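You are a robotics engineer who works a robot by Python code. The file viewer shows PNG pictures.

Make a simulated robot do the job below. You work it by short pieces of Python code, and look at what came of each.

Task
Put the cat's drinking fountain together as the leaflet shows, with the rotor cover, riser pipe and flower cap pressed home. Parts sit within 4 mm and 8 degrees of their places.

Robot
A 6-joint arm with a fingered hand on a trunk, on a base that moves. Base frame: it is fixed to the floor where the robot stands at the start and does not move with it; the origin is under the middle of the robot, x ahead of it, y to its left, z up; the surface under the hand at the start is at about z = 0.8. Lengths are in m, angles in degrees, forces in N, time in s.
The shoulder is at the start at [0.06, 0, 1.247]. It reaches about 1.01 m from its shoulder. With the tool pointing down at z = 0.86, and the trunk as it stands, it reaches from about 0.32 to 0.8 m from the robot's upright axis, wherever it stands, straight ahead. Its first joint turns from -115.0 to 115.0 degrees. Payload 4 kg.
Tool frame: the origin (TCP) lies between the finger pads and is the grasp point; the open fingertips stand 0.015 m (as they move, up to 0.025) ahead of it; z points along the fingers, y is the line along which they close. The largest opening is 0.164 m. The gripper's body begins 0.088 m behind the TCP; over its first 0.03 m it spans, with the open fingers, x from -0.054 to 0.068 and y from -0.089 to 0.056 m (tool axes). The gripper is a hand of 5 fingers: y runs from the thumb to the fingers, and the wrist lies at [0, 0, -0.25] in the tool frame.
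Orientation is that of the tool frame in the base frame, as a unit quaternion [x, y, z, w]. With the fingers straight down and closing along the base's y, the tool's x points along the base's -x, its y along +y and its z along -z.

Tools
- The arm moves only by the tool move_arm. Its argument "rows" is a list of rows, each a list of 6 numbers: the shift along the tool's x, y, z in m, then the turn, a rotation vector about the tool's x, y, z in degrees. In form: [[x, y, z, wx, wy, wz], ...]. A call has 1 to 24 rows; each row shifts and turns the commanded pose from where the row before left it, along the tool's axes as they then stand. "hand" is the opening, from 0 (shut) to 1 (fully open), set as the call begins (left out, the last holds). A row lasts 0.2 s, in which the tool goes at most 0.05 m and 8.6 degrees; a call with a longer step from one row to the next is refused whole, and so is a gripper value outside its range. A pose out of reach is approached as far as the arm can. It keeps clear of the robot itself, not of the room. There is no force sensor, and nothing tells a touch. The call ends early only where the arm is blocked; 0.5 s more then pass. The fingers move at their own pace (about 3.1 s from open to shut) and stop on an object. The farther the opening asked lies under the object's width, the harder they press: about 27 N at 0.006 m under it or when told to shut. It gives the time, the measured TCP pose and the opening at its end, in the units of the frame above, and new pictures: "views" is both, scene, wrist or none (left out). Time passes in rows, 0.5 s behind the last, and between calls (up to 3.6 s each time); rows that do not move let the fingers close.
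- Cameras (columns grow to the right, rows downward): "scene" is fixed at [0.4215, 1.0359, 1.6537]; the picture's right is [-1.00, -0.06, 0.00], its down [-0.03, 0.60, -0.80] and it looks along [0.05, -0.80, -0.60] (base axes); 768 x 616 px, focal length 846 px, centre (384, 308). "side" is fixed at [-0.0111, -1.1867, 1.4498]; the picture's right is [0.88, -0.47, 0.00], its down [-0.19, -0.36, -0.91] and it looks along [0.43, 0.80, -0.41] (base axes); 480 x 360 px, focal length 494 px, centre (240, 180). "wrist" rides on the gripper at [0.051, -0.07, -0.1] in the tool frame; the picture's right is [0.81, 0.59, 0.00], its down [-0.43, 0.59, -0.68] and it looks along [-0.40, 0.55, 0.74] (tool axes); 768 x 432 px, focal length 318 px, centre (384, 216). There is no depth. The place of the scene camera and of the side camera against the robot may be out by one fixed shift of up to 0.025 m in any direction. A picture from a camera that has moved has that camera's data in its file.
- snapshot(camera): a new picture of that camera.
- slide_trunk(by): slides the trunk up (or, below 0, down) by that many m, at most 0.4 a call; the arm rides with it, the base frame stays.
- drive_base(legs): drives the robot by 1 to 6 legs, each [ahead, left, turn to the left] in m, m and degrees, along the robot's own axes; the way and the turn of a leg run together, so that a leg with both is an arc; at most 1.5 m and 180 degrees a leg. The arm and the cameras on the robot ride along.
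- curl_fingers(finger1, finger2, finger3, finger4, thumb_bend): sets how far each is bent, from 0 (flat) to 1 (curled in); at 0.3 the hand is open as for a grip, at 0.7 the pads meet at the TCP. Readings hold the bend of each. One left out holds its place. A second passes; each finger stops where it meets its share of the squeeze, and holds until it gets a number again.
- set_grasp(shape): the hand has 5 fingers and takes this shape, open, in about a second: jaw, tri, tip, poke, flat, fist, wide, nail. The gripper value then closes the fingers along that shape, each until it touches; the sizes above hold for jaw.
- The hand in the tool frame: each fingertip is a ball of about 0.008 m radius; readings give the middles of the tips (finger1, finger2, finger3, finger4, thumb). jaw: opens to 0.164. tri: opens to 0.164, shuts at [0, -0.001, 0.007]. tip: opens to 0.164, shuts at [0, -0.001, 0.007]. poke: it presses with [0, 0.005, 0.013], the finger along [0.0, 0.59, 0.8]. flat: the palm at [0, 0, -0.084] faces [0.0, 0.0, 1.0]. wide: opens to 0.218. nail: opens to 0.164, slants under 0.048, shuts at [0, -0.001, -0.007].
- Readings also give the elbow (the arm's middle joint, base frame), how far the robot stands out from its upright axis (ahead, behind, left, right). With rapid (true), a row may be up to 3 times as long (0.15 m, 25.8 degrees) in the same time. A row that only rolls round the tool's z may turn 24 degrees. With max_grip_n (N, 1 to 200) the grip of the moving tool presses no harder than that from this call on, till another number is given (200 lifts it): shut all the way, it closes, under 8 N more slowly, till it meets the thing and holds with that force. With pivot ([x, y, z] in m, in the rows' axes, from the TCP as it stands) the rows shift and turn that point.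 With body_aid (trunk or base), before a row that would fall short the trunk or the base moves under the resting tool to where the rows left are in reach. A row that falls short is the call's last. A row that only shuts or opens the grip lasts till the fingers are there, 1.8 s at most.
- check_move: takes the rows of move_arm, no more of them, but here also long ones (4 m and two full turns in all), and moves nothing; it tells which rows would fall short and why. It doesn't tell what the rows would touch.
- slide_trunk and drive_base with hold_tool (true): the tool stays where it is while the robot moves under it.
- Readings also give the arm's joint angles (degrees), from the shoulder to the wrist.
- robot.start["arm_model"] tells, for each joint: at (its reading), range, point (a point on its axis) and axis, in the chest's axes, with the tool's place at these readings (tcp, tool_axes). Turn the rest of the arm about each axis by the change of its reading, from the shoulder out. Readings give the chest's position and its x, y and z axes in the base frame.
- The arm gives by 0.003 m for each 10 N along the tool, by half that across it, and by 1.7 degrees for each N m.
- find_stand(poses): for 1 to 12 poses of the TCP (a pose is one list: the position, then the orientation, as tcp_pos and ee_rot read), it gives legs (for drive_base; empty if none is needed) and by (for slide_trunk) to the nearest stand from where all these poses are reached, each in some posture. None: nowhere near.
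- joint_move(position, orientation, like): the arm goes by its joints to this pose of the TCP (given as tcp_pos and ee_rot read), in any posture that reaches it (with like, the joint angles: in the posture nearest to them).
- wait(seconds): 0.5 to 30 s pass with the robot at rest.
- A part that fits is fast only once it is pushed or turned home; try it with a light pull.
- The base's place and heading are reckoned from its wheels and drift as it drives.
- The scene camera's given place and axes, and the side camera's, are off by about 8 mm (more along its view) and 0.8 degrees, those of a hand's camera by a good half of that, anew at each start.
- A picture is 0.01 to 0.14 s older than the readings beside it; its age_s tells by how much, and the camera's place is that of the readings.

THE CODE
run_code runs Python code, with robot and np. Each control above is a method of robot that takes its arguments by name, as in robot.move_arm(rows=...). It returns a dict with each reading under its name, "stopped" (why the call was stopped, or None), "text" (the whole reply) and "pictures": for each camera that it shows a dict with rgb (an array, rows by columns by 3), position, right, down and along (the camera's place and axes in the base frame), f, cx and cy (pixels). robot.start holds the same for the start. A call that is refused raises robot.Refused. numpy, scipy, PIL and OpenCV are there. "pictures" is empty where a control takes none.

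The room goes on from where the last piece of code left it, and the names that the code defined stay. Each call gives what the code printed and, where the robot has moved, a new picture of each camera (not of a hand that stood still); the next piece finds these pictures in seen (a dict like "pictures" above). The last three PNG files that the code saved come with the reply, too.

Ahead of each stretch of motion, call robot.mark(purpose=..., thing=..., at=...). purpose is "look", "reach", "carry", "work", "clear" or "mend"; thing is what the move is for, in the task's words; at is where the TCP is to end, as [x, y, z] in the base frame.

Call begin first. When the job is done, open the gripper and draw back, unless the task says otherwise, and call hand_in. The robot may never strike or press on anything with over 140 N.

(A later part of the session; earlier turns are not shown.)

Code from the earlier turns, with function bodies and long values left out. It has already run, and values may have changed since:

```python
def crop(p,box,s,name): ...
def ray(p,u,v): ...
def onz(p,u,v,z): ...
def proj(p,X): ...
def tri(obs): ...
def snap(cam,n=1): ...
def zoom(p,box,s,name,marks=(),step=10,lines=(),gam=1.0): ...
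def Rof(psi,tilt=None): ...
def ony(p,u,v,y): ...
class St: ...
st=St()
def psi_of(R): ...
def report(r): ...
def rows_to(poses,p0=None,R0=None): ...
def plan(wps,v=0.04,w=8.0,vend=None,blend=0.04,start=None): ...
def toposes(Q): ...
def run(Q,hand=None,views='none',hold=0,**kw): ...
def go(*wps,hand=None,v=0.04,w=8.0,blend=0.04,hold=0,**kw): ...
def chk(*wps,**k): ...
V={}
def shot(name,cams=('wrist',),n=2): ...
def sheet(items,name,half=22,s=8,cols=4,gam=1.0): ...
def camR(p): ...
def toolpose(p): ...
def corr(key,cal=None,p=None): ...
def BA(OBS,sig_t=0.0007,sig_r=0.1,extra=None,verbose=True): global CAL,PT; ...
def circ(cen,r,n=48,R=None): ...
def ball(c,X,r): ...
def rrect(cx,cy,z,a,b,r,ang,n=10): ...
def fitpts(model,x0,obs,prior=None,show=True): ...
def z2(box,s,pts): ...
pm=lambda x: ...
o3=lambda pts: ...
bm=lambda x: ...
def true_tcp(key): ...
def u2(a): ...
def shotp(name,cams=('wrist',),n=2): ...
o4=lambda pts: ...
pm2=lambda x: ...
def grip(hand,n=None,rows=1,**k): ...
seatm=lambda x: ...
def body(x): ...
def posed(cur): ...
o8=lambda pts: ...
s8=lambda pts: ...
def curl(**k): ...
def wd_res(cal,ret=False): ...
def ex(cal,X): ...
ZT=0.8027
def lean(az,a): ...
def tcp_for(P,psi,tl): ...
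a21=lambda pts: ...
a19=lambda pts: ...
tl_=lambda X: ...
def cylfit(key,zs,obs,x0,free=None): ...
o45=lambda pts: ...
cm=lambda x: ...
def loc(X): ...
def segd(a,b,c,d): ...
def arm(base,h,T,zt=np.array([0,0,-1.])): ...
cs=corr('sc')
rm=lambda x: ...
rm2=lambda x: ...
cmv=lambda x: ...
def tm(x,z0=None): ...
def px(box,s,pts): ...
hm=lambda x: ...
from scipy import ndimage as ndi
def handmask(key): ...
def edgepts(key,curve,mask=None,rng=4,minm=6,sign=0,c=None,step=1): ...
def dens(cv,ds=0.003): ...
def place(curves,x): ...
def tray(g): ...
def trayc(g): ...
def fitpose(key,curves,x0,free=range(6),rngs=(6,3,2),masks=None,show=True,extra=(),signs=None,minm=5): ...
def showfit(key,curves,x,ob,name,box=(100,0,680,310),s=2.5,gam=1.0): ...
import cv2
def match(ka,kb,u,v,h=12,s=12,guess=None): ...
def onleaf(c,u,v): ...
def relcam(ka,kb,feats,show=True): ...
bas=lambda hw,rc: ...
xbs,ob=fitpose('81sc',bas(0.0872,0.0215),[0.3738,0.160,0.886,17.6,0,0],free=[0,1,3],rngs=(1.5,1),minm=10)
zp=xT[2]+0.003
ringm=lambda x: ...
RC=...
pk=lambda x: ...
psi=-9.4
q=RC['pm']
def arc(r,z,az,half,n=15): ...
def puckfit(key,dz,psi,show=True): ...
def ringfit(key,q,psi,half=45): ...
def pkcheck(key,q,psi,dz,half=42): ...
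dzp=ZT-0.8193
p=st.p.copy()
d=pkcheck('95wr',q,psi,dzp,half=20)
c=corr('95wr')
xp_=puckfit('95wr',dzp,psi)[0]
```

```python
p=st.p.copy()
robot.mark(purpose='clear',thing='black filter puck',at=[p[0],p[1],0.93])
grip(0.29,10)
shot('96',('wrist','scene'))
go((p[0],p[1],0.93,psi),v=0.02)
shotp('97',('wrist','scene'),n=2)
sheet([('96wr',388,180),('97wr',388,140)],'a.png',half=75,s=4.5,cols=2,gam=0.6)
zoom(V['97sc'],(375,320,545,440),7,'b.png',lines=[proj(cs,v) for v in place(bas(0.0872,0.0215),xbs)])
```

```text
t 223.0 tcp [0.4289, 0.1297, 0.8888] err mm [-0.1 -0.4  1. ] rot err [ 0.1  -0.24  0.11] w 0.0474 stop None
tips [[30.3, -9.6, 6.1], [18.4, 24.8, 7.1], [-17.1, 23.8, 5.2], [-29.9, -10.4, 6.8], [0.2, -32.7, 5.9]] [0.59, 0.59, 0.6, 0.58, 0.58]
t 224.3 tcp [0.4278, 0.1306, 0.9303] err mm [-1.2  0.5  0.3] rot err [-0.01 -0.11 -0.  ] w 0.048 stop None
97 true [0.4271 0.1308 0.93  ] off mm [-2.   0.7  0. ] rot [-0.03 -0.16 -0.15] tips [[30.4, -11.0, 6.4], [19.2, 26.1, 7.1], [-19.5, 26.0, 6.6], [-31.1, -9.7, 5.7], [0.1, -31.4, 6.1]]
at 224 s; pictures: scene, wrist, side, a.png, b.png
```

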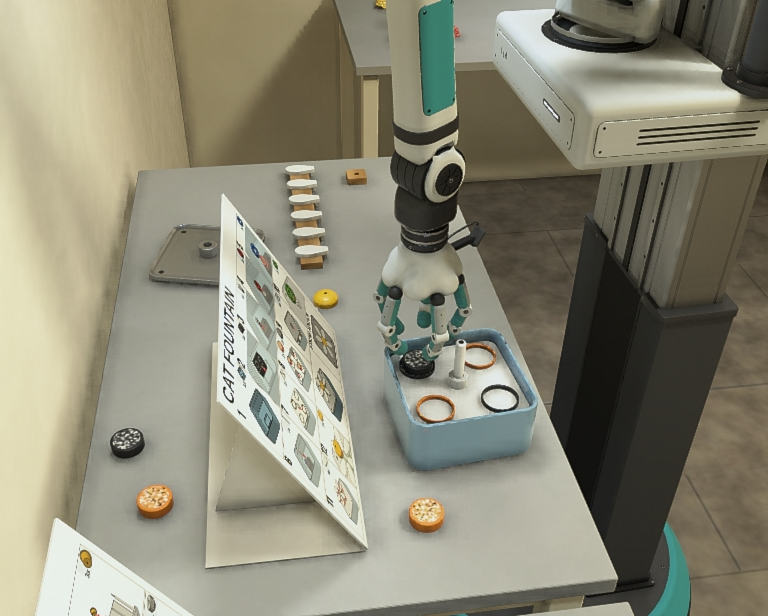

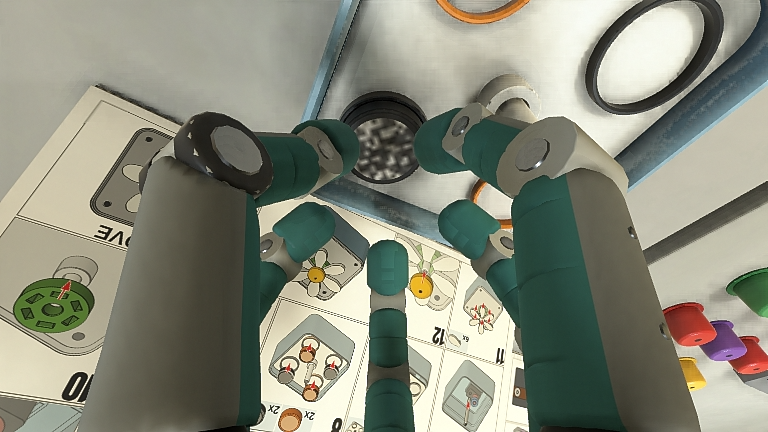

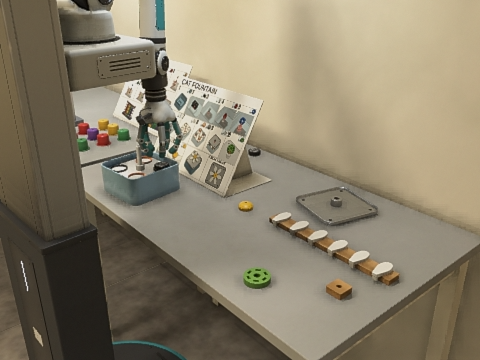

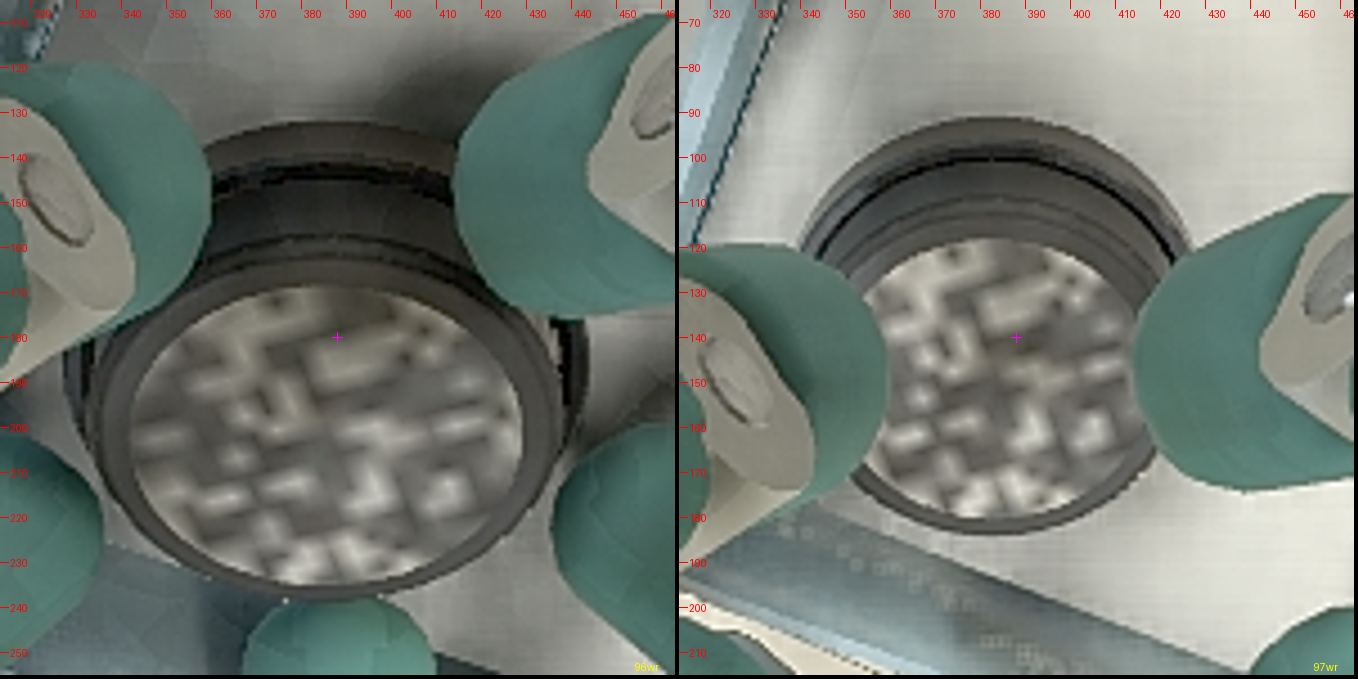

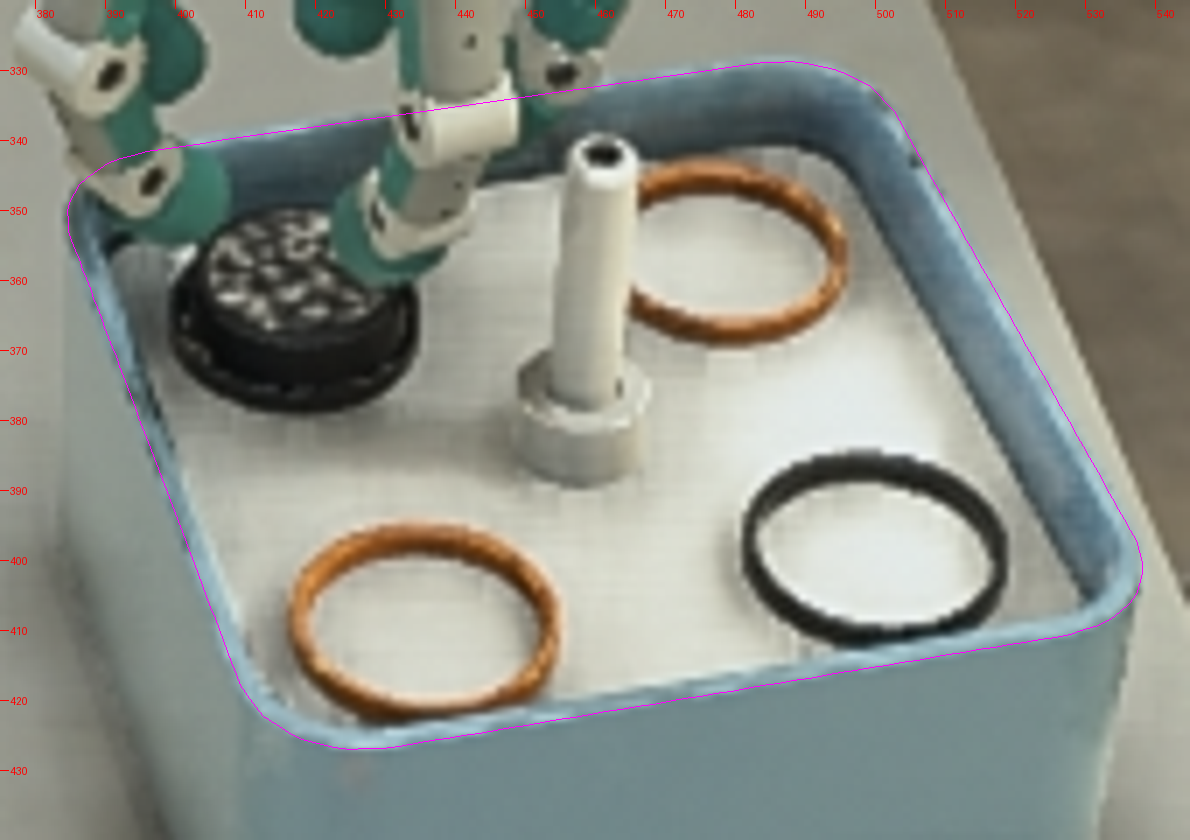

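```python
nW=np.r_[u2(12.0),0];tW=np.r_[u2(102.0),0]
def rectify(key,dw,tr,zr,res=0.001):
    c=corr(key);t=np.arange(*tr,res);z=np.arange(*zr,res)
    X=dw*nW+t[None,:,None]*tW+z[:,None,None]*np.array([0,0,1.])
    U=proj(c,X.reshape(-1,3)).reshape(len(z),len(t),2)
    a=cv2.cvtColor(V[key]['rgb'],cv2.COLOR_RGB2GRAY).astype(np.float32)
    m=np.zeros(a.shape,np.uint8);cv2.fillPoly(m,[np.array([(650,0),(765,0),(765,430),(720,430),(650,200),(625,120),(610,90)])],1)
    I=cv2.remap(a,U[...,0].astype(np.float32)-.5,U[...,1].astype(np.float32)-.5,cv2.INTER_LINEAR);M=cv2.remap(m,U[...,0].astype(np.float32),U[...,1].astype(np.float32),cv2.INTER_NEAREST)
    hp=ndi.gaussian_filter(I,1.0)-ndi.gaussian_filter(I,4)
    return hp,ndi.binary_erosion(M>0,iterations=8)
for ka,kb in(('60wr','63wr'),('62wr','63wr'),('60wr','61wr')):
    out=[]
    for dw in np.arange(0.895,0.965,0.004):
        A,Ma=rectify(ka,dw,(-0.15,0.1),(0.70,0.95));B_,Mb=rectify(kb,dw,(-0.15,0.1),(0.70,0.95));M=Ma&Mb
        out.append((round(dw,3),round(float(np.corrcoef(np.clip(A[M],-1,1),np.clip(B_[M],-1,1))[0,1]),2) if M.sum()>100 else None))
    print(ka,kb,M.sum(),out)
c=corr('60wr');print('table back edge',[onz(c,u,v,ZT)@nW for u,v in[(607,0),(555,110),(470,290),(425,395)]])
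```

```text
60wr 63wr 4894 [(np.float64(0.895), -0.2), (np.float64(0.899), -0.16), (np.float64(0.903), -0.08), (np.float64(0.907), -0.03), (np.float64(0.911), 0.01), (np.float64(0.915), 0.01), (np.float64(0.919), 0.02), (np.float64(0.923), -0.01), (np.float64(0.927), -0.02), (np.float64(0.931), -0.04), (np.float64(0.935), -0.06), (np.float64(0.939), -0.08), (np.float64(0.943), -0.09), (np.float64(0.947), -0.08), (np.float64(0.951), -0.09), (np.float64(0.955), -0.1), (np.float64(0.959), -0.09), (np.float64(0.963), -0.1)]
62wr 63wr 3562 [(np.float64(0.895), 0.46), (np.float64(0.899), 0.37), (np.float64(0.903), 0.28), (np.float64(0.907), 0.17), (np.float64(0.911), 0.05), (np.float64(0.915), 0.09), (np.float64(0.919), 0.17), (np.float64(0.923), 0.24), (np.float64(0.927), 0.33), (np.float64(0.931), 0.3), (np.float64(0.935), 0.19), (np.float64(0.939), 0.07), (np.float64(0.943), -0.04), (np.float64(0.947), -0.09), (np.float64(0.951), -0.08), (np.float64(0.955), -0.04), (np.float64(0.959), 0.01), (np.float64(0.963), 0.06)]
60wr 61wr 1428 [(np.float64(0.895), None), (np.float64(0.899), None), (np.float64(0.903), None), (np.float64(0.907), None), (np.float64(0.911), None), (np.float64(0.915), None), (np.float64(0.919), None), (np.float64(0.923), None), (np.float64(0.927), -0.04), (np.float64(0.931), -0.11), (np.float64(0.935), -0.18), (np.float64(0.939), -0.13), (np.float64(0.943), -0.16), (np.float64(0.947), -0.14), (np.float64(0.951), -0.16), (np.float64(0.955), -0.09), (np.float64(0.959), -0.04), (np.float64(0.963), 0.02)]
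table back edge [np.float64(0.8975376132947798), np.float64(0.8977675591553946), np.float64(0.8986364199698804), np.float64(0.9069956569148246)]
at 224 s; pictures: none, as the robot has not moved
```

```python
robot.mark(purpose='reach',thing='black filter puck',at=[0.8147,0.249,0.819])
psi=-150.0
K=np.array([0.8135,0.249]);q0=K-0.012*nW[:2]
wp=[(0.445,0.135,0.968,-12),(0.60,0.19,1.125,-80),(q0[0],q0[1],1.125,-145),(q0[0],q0[1],1.05,psi),(q0[0],q0[1],0.868,psi)]
chk(*wp,(K[0],K[1],0.8184,psi),blend=0.045)
print(arm((0.162,-0.079,15),1.386,(K[0],K[1],0.818)))
```

```text
27 every row is in reach
fingertips at the last pose, as now bent (base frame): [[0.834, 0.273, 0.812], [0.843, 0.236, 0.813], [0.81, 0.217, 0.812], [0.781, 0.242, 0.813], [0.798, 0.276, 0.813]]
{'D': np.float64(0.7432135883652338), 'cl': np.float64(0.10296137234361964), 'slope': np.float64(42.44295611234457), 'E': array([0.5262, 0.0979, 1.3121]), 'az': np.float64(27.74566995267513)}
at 224 s; pictures: scene, wrist, side
```

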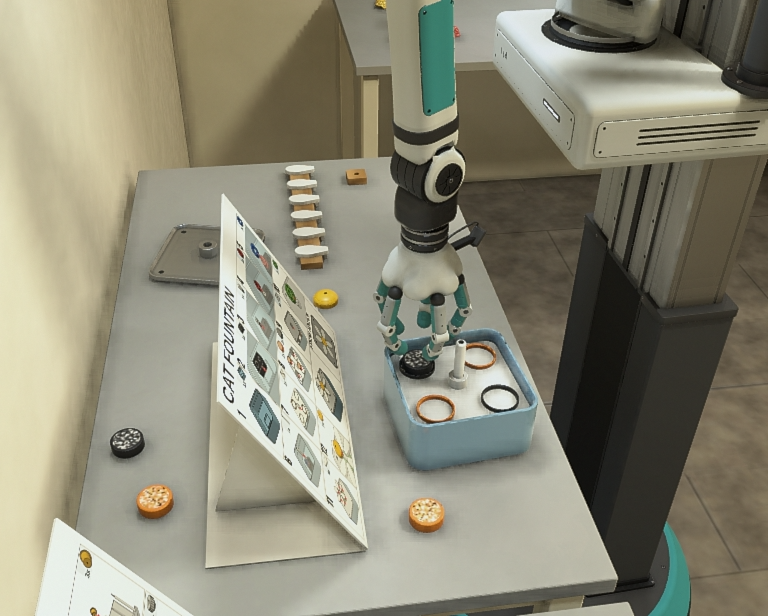

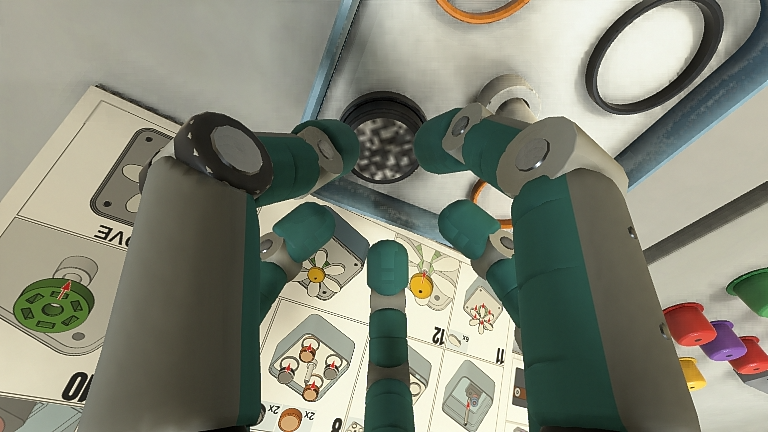

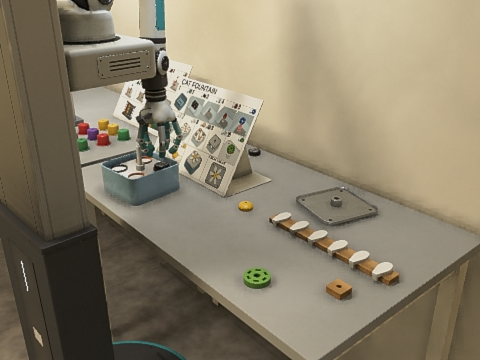

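```python
go(*wp,blend=0.045,hand=0.33,v=0.045)
shotp('98',('wrist','scene','side'),n=2)
c=corr('98wr');T=c['T']
def puckontable(key,guess,psi):
    az=psi-126
    cv=[circ([0,0,0.0144],0.0181,n=40),arc(0.0218,0,az,40,11)]
    x,ob=fitpose(key,cv,[guess[0],guess[1],ZT,0,0,0],free=[0,1],masks=[0,0],rngs=(5,3,1.5),show=False,minm=3)
    cc=corr(key);u,v=proj(cc,x[:3]+[0,0,0.01]);u=int(u);v=int(v)
    zoom(V[key],(u-60,v-60,u+60,v+60),7,'a.png',gam=0.8,lines=[proj(cc,v_) for v_ in place(cv,x)],marks=[(u_,v_,(0,255,0)) for o in ob for u_,v_ in o[2]])
    print('puck',x[:3],'rel',np.round((x[:2]-cc['T'][:2])*1000,1));return x
xk=puckontable('98wr',K,psi)
zoom(V['98sc'],(20,250,230,520),4,'b.png')
```

```text
t 227.5 tcp [0.6669, 0.2102, 1.1248] err mm [-2.   0.9 -0.2] rot err [-0.07  0.09 -0.14] w 0.0533 stop None
t 230.4 tcp [0.8024, 0.246, 0.8675] err mm [ 0.6 -0.5 -0.5] rot err [-0.14  0.08 -0.2 ] w 0.0529 stop None
98 true [0.8036 0.2475 0.8688] off mm [1.8 1.  0.8] rot [-0.2 -0.  -0.3] tips [[33.7, -11.0, 7.1], [20.9, 28.7, 8.3], [-21.2, 27.8, 7.3], [-33.0, -10.5, 7.1], [0.5, -35.1, 5.2]]
puck [0.8112 0.2498 0.8027] rel [7.6 2.4]
at 230 s; pictures: scene, wrist, side, a.png, b.png
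```

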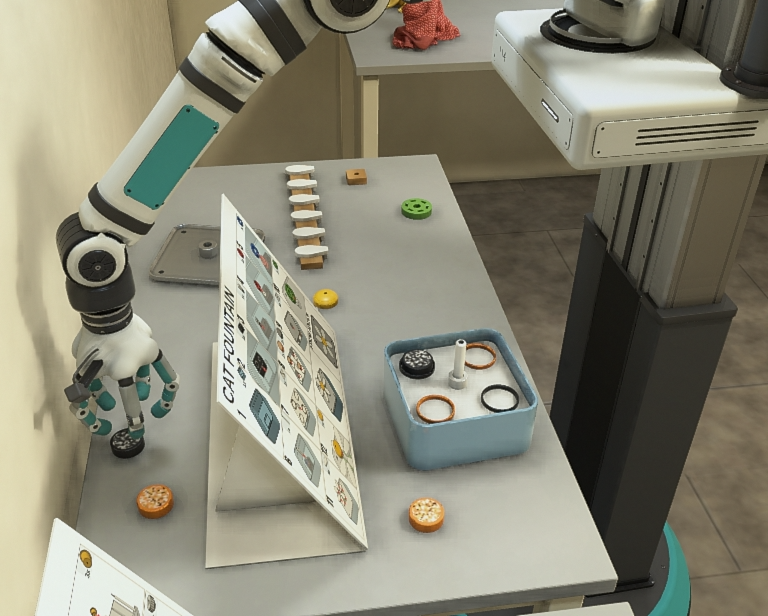

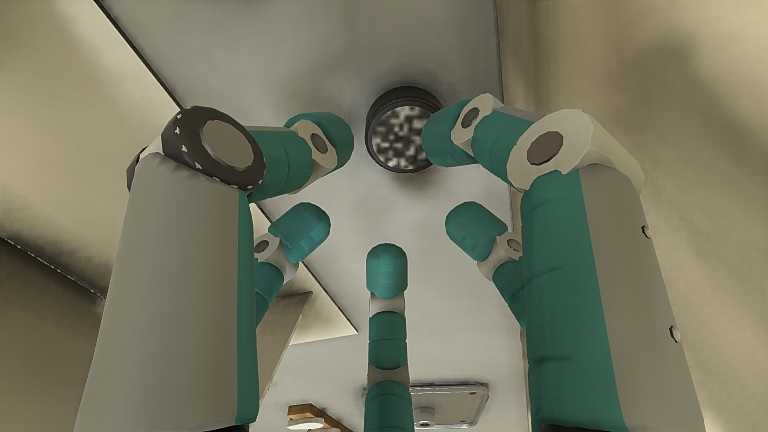

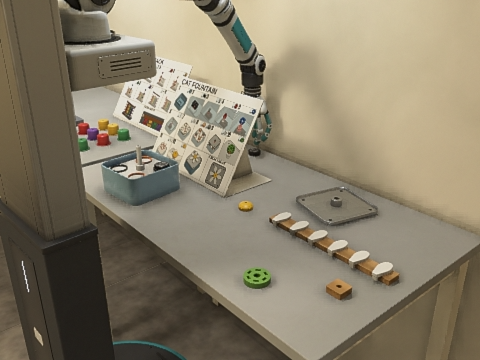

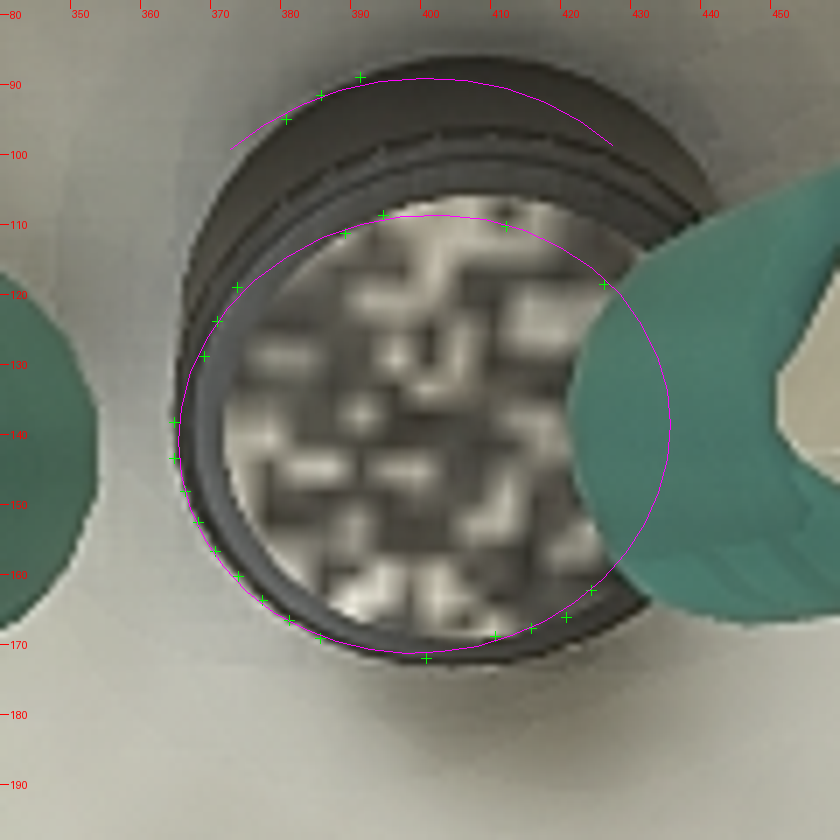

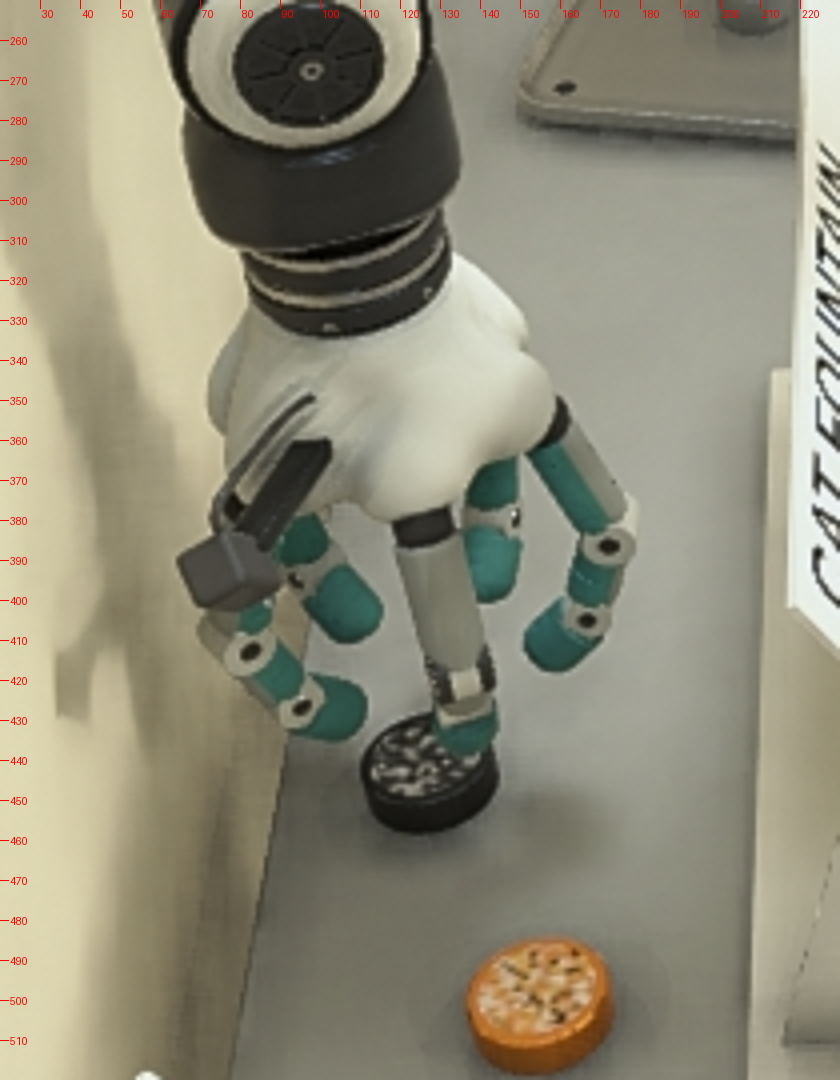

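```python
def puckpts(key,box,s,bottom,disc,guess):
    m=lambda x:[circ([x[0],x[1],ZT],0.0218),circ([x[0],x[1],ZT+0.0144],0.0181)]
    x=fitpts(m,guess,[(key,0,px(box,s,bottom)),(key,1,px(box,s,disc))]);print('rel',(x-corr(key)['T'][:2])*1000);return x
u,v=proj(c,xk[:3]+[0,0,0.01]);bx=(int(u)-60,int(v)-60);print(bx)
xk=puckpts('98wr',bx,7,[(470,56),(340,85),(250,155),(195,260),(600,88),(690,165)],[(480,194),(380,212),(280,290),(223,430),(250,530),(330,610),(450,642),(600,228),(560,620)],[0.814,0.25])
```

```text
(340, 78)
fit [0.8146 0.2508] rms 0.41 n 15
rel [10.9862  3.3344]
at 230 s; pictures: none, as the robot has not moved
```

```python
p=st.p.copy();q=p[:2]+xk[:2]-T[:2]
go((q[0],q[1],0.842,psi),(q[0],q[1],0.8184,psi),v=0.016,blend=0.005)
shotp('99')
r=grip(0.0,10)
robot.mark(purpose='carry',thing='black filter puck',at=[*RC['mp'],0.889])
go((q[0]-0.004,q[1]-0.001,0.85,psi),v=0.02)
shotp('100',('wrist','scene'))
sheet([('99wr',388,200),('100wr',388,200)],'a.png',half=65,s=5,cols=2,gam=0.7)
```

```text
t 232.4 tcp [0.8123, 0.2485, 0.8197] err mm [-0.4 -1.3  1.3] rot err [-0.11 -0.03 -0.2 ] w 0.0529 stop None
99 true [0.8129 0.2501 0.821 ] off mm [0.2 0.3 2.6] rot [-0.23  0.05 -0.19] tips [[33.7, -11.0, 7.1], [20.9, 28.7, 8.3], [-21.2, 27.8, 7.3], [-33.0, -10.5, 7.1], [0.5, -35.1, 5.2]]
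t 233.5 tcp [0.8123, 0.2484, 0.8195] err mm [-0.4 -1.4  1.1] rot err [-0.11 -0.03 -0.2 ] w 0.0404 stop None
tips [[25.8, -8.2, 5.5], [14.2, 22.7, 6.6], [-15.7, 21.9, 6.6], [-25.8, -8.9, 7.0], [0.7, -28.3, 6.4]] [0.61, 0.61, 0.61, 0.6, 0.6]
t 234.5 tcp [0.8096, 0.2471, 0.852] err mm [ 0.9 -1.7  2. ] rot err [-0.14  0.08 -0.2 ] w 0.0408 stop None
100 true [0.8088 0.2487 0.8516] off mm [ 0.1 -0.1  1.6] rot [-0.16 -0.09 -0.17] tips [[25.8, -8.2, 5.5], [14.3, 22.8, 5.8], [-15.7, 21.9, 6.6], [-25.0, -8.3, 5.6], [0.7, -28.3, 6.4]]
at 235 s; pictures: scene, wrist, side, a.png
```

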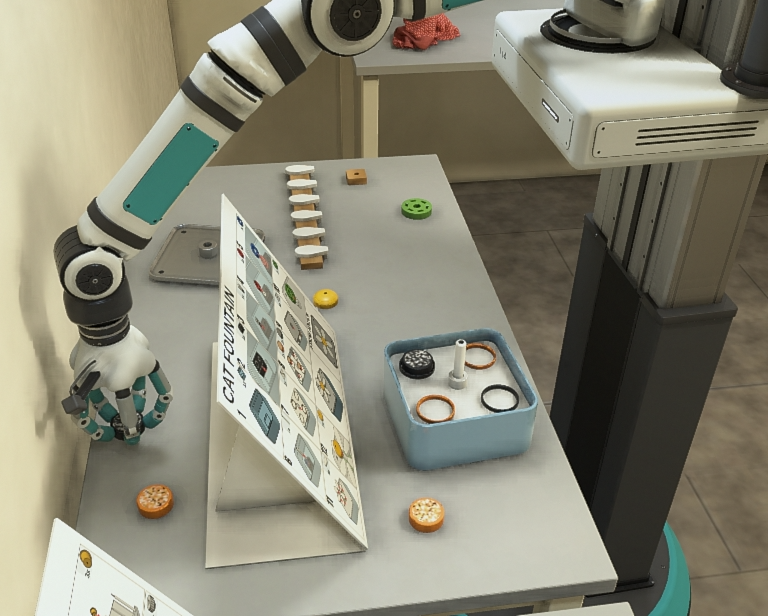

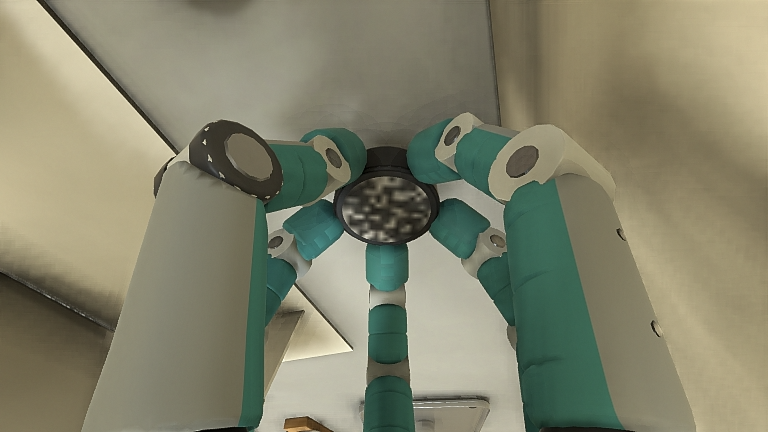

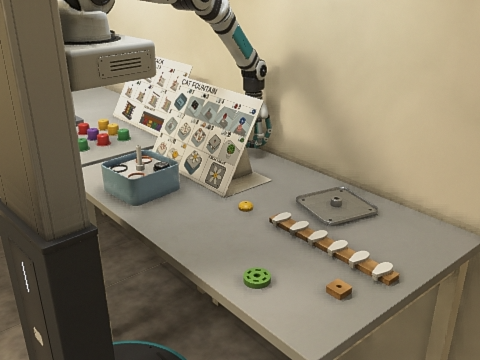

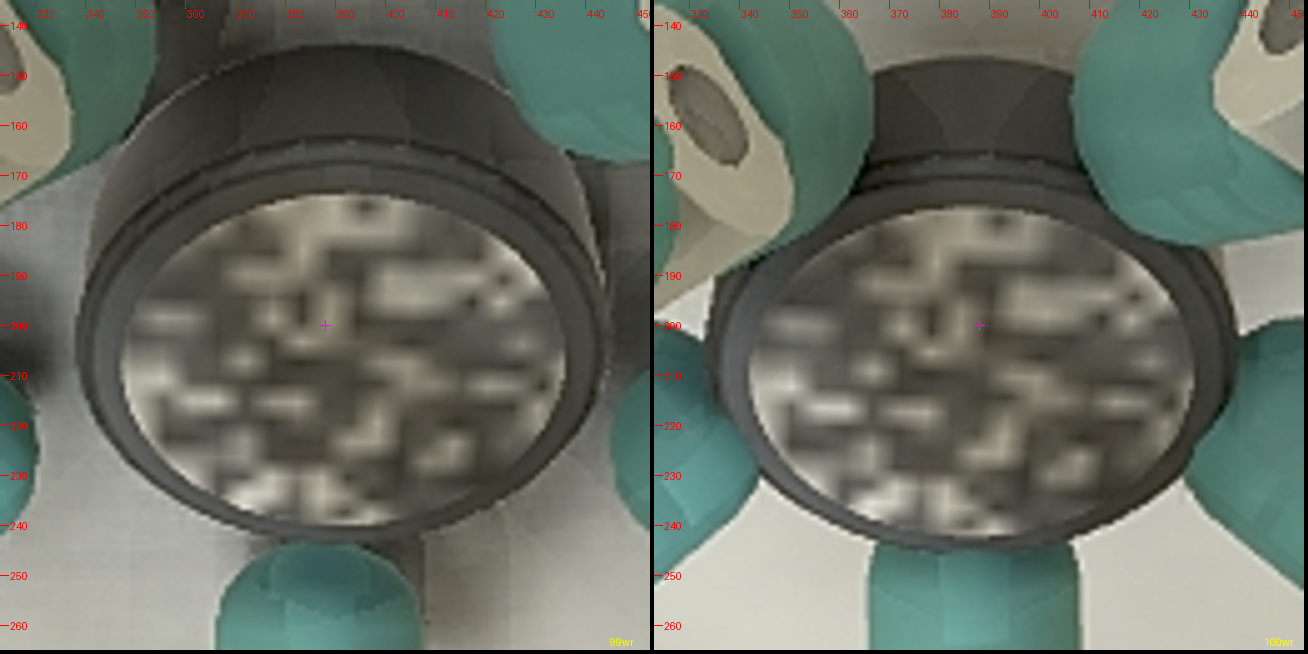

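```python
p=st.p.copy();q=RC['mp'];psi=-117.4
wp=[(p[0]-0.012,p[1]-0.003,1.125,-150),(0.60,0.235,1.125,-135),(q[0]+0.004,q[1]+0.003,0.97,psi),(q[0],q[1],0.906,psi)]
chk(*wp,blend=0.045,v=0.042)
go(*wp,blend=0.045,v=0.042)
shotp('101',('wrist','scene'),n=2)
d=pkcheck('101wr',q,psi,dzp)
```

```text
22 every row is in reach
fingertips at the last pose, as now bent (base frame): [[0.322, 0.215, 0.9], [0.343, 0.191, 0.9], [0.329, 0.164, 0.9], [0.298, 0.169, 0.9], [0.292, 0.201, 0.9]]
t 239.4 tcp [0.3161, 0.1874, 0.9053] err mm [-1.5 -0.1 -0.7] rot err [-0.26 -0.02 -0.18] w 0.0406 stop None
101 true [0.3163 0.1871 0.9059] off mm [-1.3 -0.5 -0.1] rot [-0.38  0.07 -0.24] tips [[26.2, -9.4, 5.8], [16.0, 22.2, 6.7], [-15.7, 21.9, 6.6], [-25.0, -8.3, 5.6], [0.7, -28.3, 6.4]]
puck-T [ -0.1   0.1 -16.6] ring-q [-1.2 -0.3] move [0.3 0.1]
at 239 s; pictures: scene, wrist, side, a.png
```

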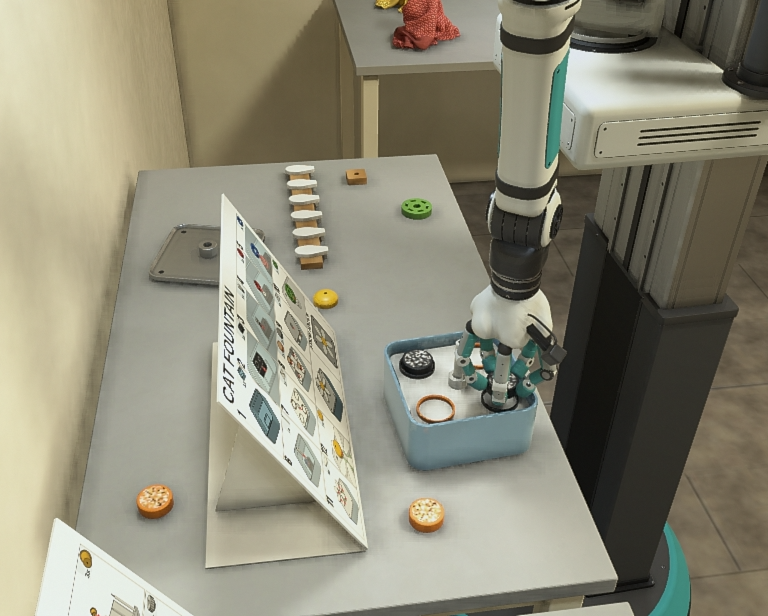

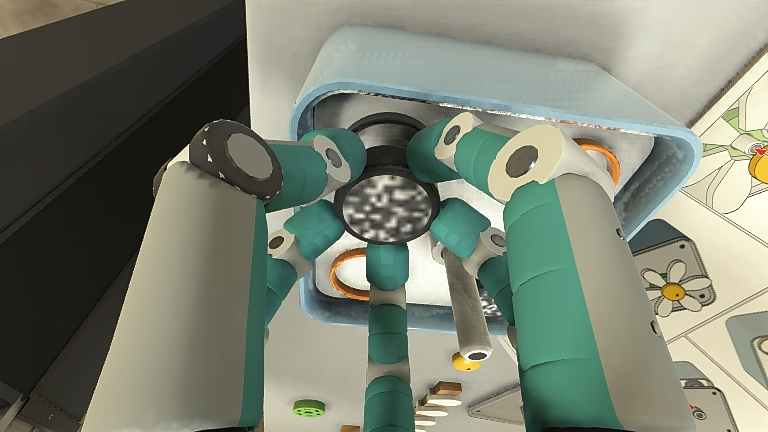

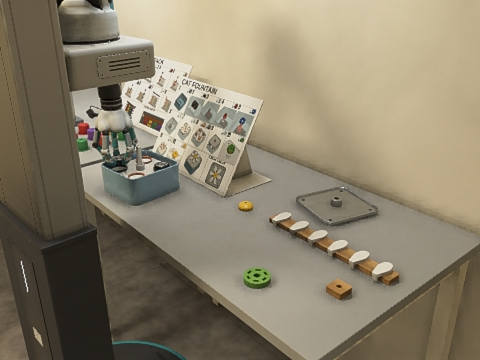

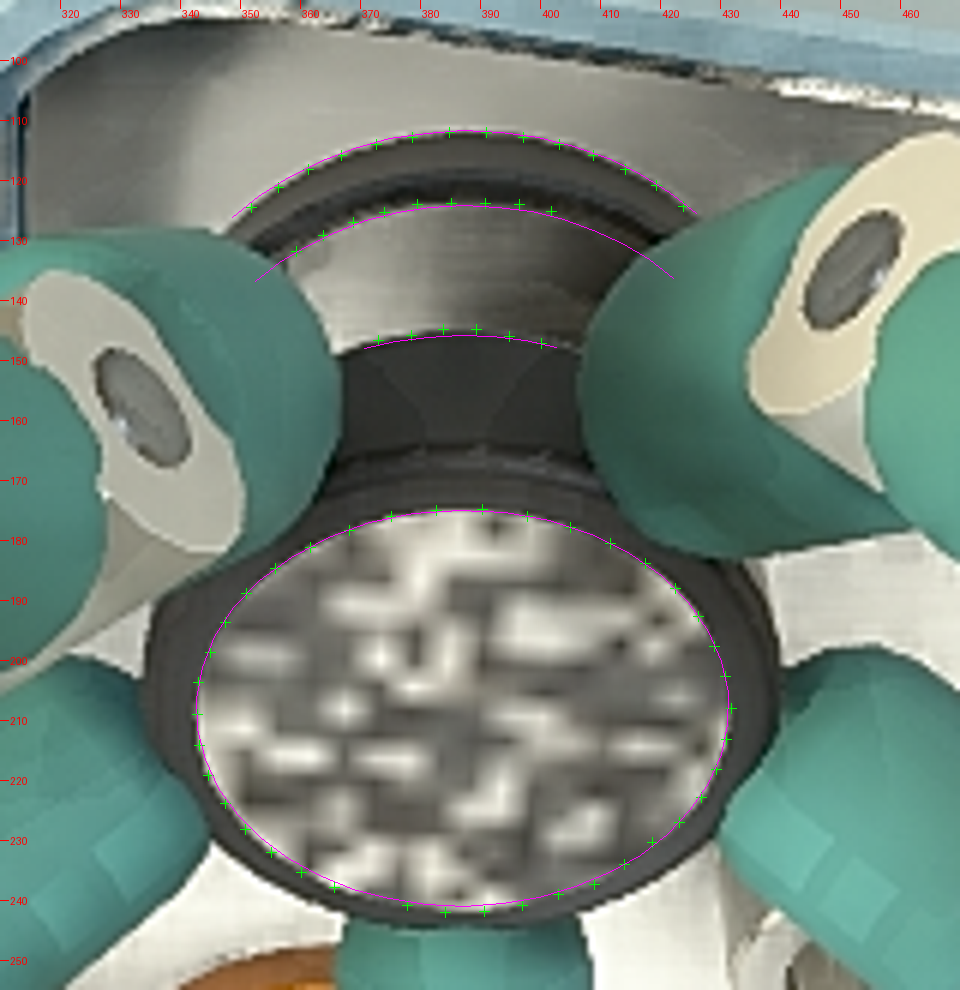

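```python
p=st.p.copy()
go((p[0]+d[0],p[1]+d[1],0.897,psi),(p[0]+d[0],p[1]+d[1],0.8882,psi),v=0.006,blend=0.003)
shotp('102',('wrist',),n=2)
sheet([('95wr',388,175),('102wr',388,175)],'a.png',half=70,s=5,cols=2,gam=0.6)
```

```text
t 241.2 tcp [0.317, 0.1873, 0.8878] err mm [-0.9 -0.4 -0.4] rot err [-0.31  0.08 -0.18] w 0.0406 stop None
102 true [0.3182 0.1885 0.8895] off mm [0.2 0.8 1.3] rot [-0.32 -0.13 -0.13] tips [[26.2, -9.4, 5.8], [16.0, 22.2, 6.7], [-15.7, 21.9, 6.6], [-25.0, -8.3, 5.6], [0.7, -28.3, 6.4]]
at 241 s; pictures: scene, wrist, side, a.png
```

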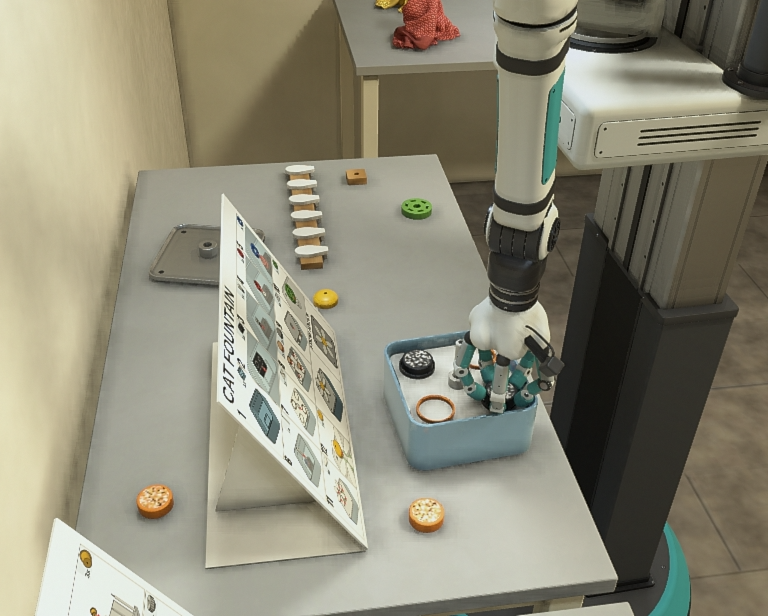

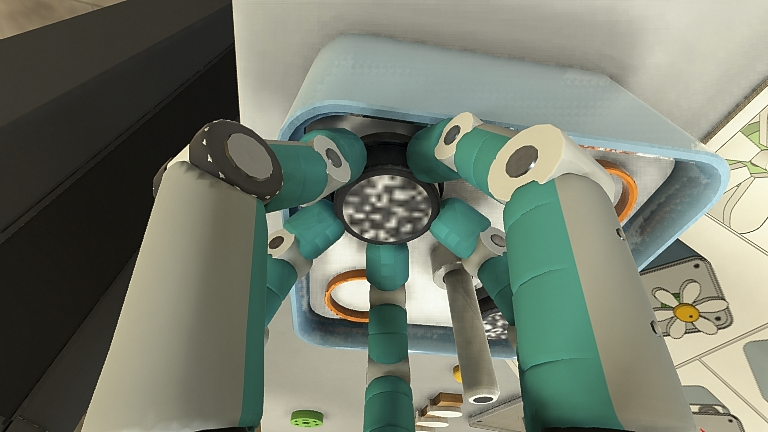

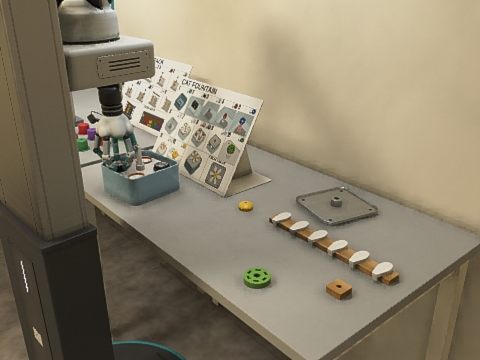

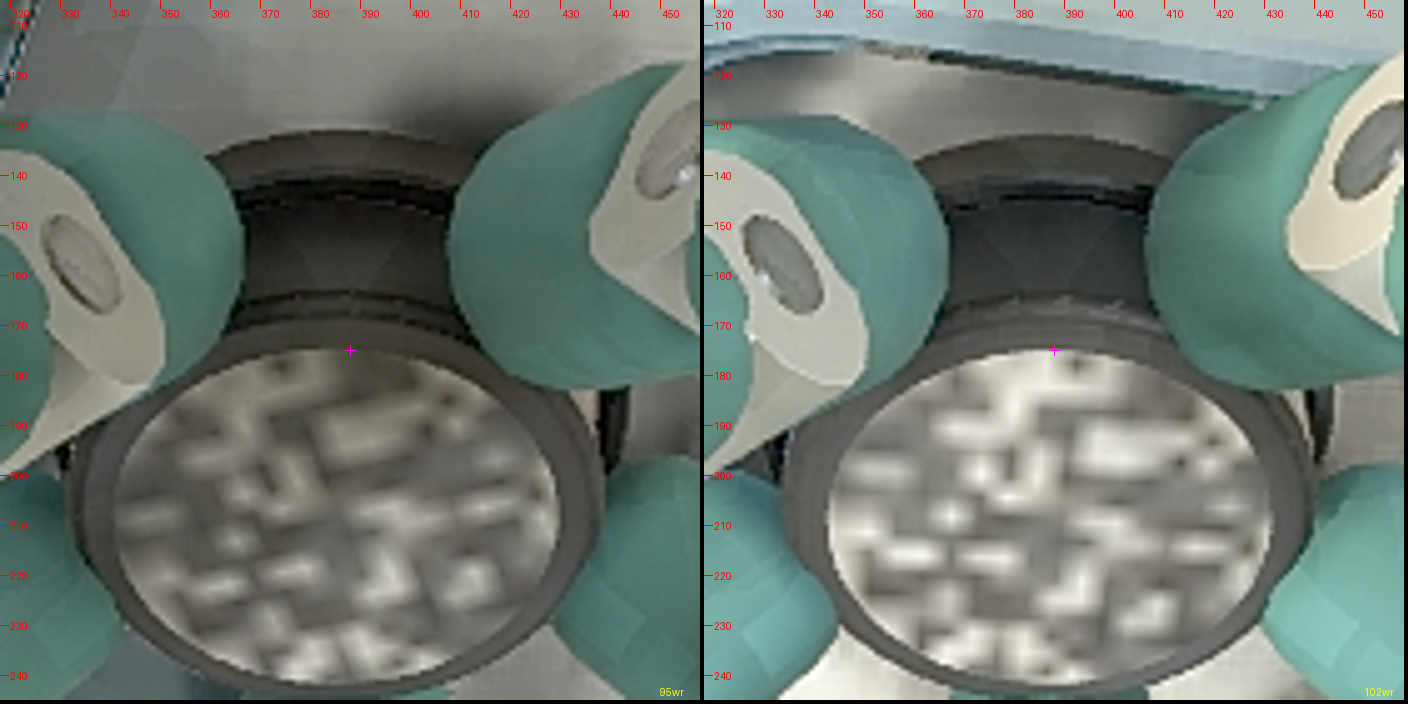

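```python
print('other leaflet corner',onz(cs,56,519,1.07),'orange2',onz(cs,155,497.2,ZT+0.0144), 'blk2 check',onz(cs,127.3,439,ZT+0.0144))
p=st.p.copy()
robot.mark(purpose='clear',thing='black filter puck',at=[p[0],p[1],0.97])
grip(0.29,10)
shot('103',('wrist','scene'))
sheet([('96wr',388,180),('103wr',388,180)],'a.png',half=75,s=4.5,cols=2,gam=0.6)
O2=onz(cs,155,497.2,ZT+0.0144)[:2]
psi=-135.4
wp=[(p[0],p[1],0.975,-117.4),(0.56,0.30,1.125,-128),(O2[0],O2[1],1.125,psi),(O2[0],O2[1],0.865,psi)]
chk(*wp,(O2[0],O2[1],0.818,psi),blend=0.04,v=0.043);print(arm((0.162,-0.079,15),1.386,(O2[0],O2[1],0.818)))
```

```text
other leaflet corner [0.7286 0.583  1.07  ] orange2 [0.75   0.3446 0.8171] blk2 check [0.8151 0.2488 0.8171]
t 242.4 tcp [0.3171, 0.1872, 0.8881] err mm [-0.8 -0.5 -0.1] rot err [-0.31  0.08 -0.18] w 0.0457 stop None
tips [[29.7, -8.9, 5.5], [18.0, 24.4, 5.5], [-17.9, 24.1, 6.4], [-29.4, -9.1, 7.0], [-0.4, -29.4, 6.2]] [0.59, 0.59, 0.59, 0.59, 0.59]
22 every row is in reach
fingertips at the last pose, as now bent (base frame): [[0.764, 0.372, 0.813], [0.78, 0.34, 0.813], [0.754, 0.315, 0.813], [0.723, 0.331, 0.812], [0.728, 0.366, 0.813]]
{'D': np.float64(0.7415074562013175), 'cl': np.float64(0.07767154902010413), 'slope': np.float64(43.04858991941689), 'E': array([0.4948, 0.1483, 1.3155]), 'az': np.float64(37.557369566862484)}
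at 242 s; pictures: scene, wrist, side, a.png
```

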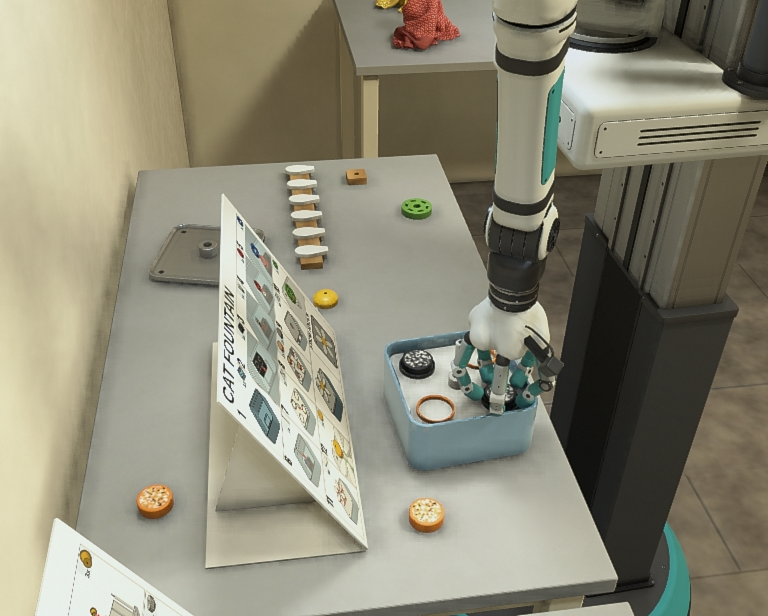

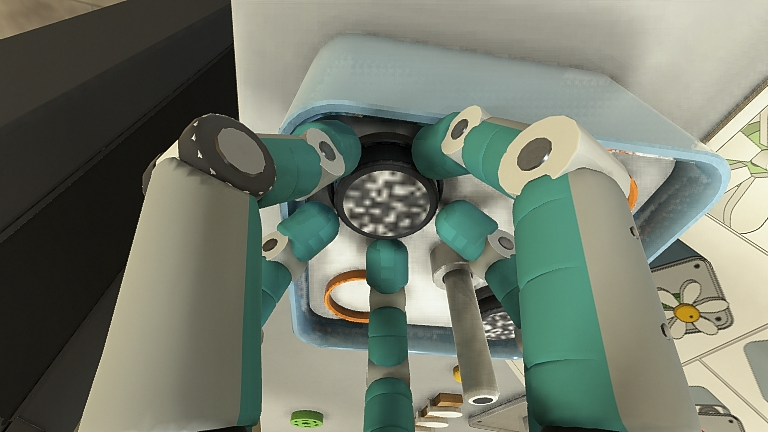

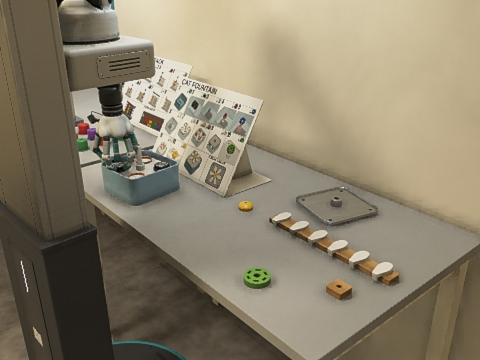

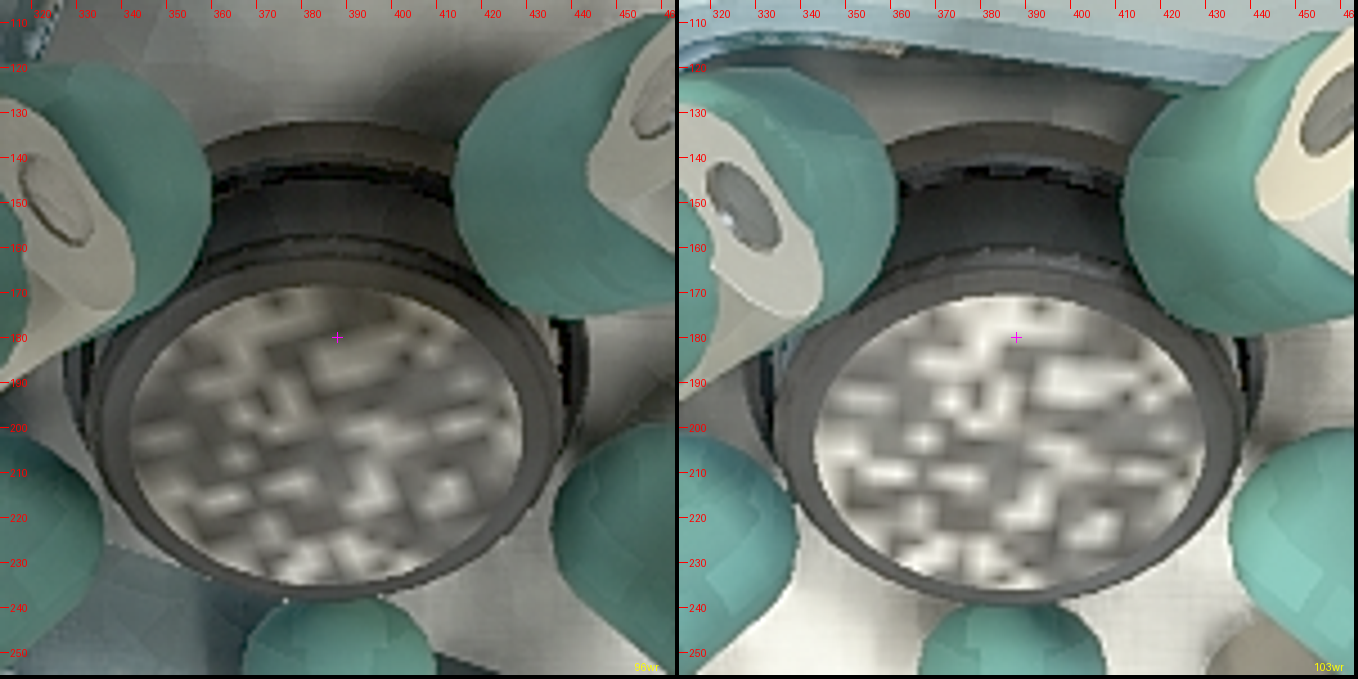

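```python
robot.mark(purpose='reach',thing='orange filter puck',at=[O2[0],O2[1],0.819])
go(*wp,blend=0.04,v=0.043)
shotp('104',('wrist','scene'),n=2)
c=corr('104wr');T=c['T']
xk=puckontable('104wr',O2,psi)
zoom(V['104sc'],(375,320,545,440),7,'b.png')
```

```text
t 247.6 tcp [0.7497, 0.3459, 0.866] err mm [-0.3  1.3  1. ] rot err [-0.02 -0.26  0.07] w 0.0482 stop None
104 true [0.7506 0.346  0.8674] off mm [0.5 1.4 2.4] rot [ 0.02 -0.16  0.01] tips [[30.3, -10.5, 6.2], [19.3, 26.3, 5.8], [-18.0, 26.3, 5.8], [-30.5, -10.1, 7.0], [-0.3, -31.8, 7.4]]
puck [0.7501 0.3456 0.8027] rel [-0.5 -0.4]
at 248 s; pictures: scene, wrist, side, a.png, b.png
```

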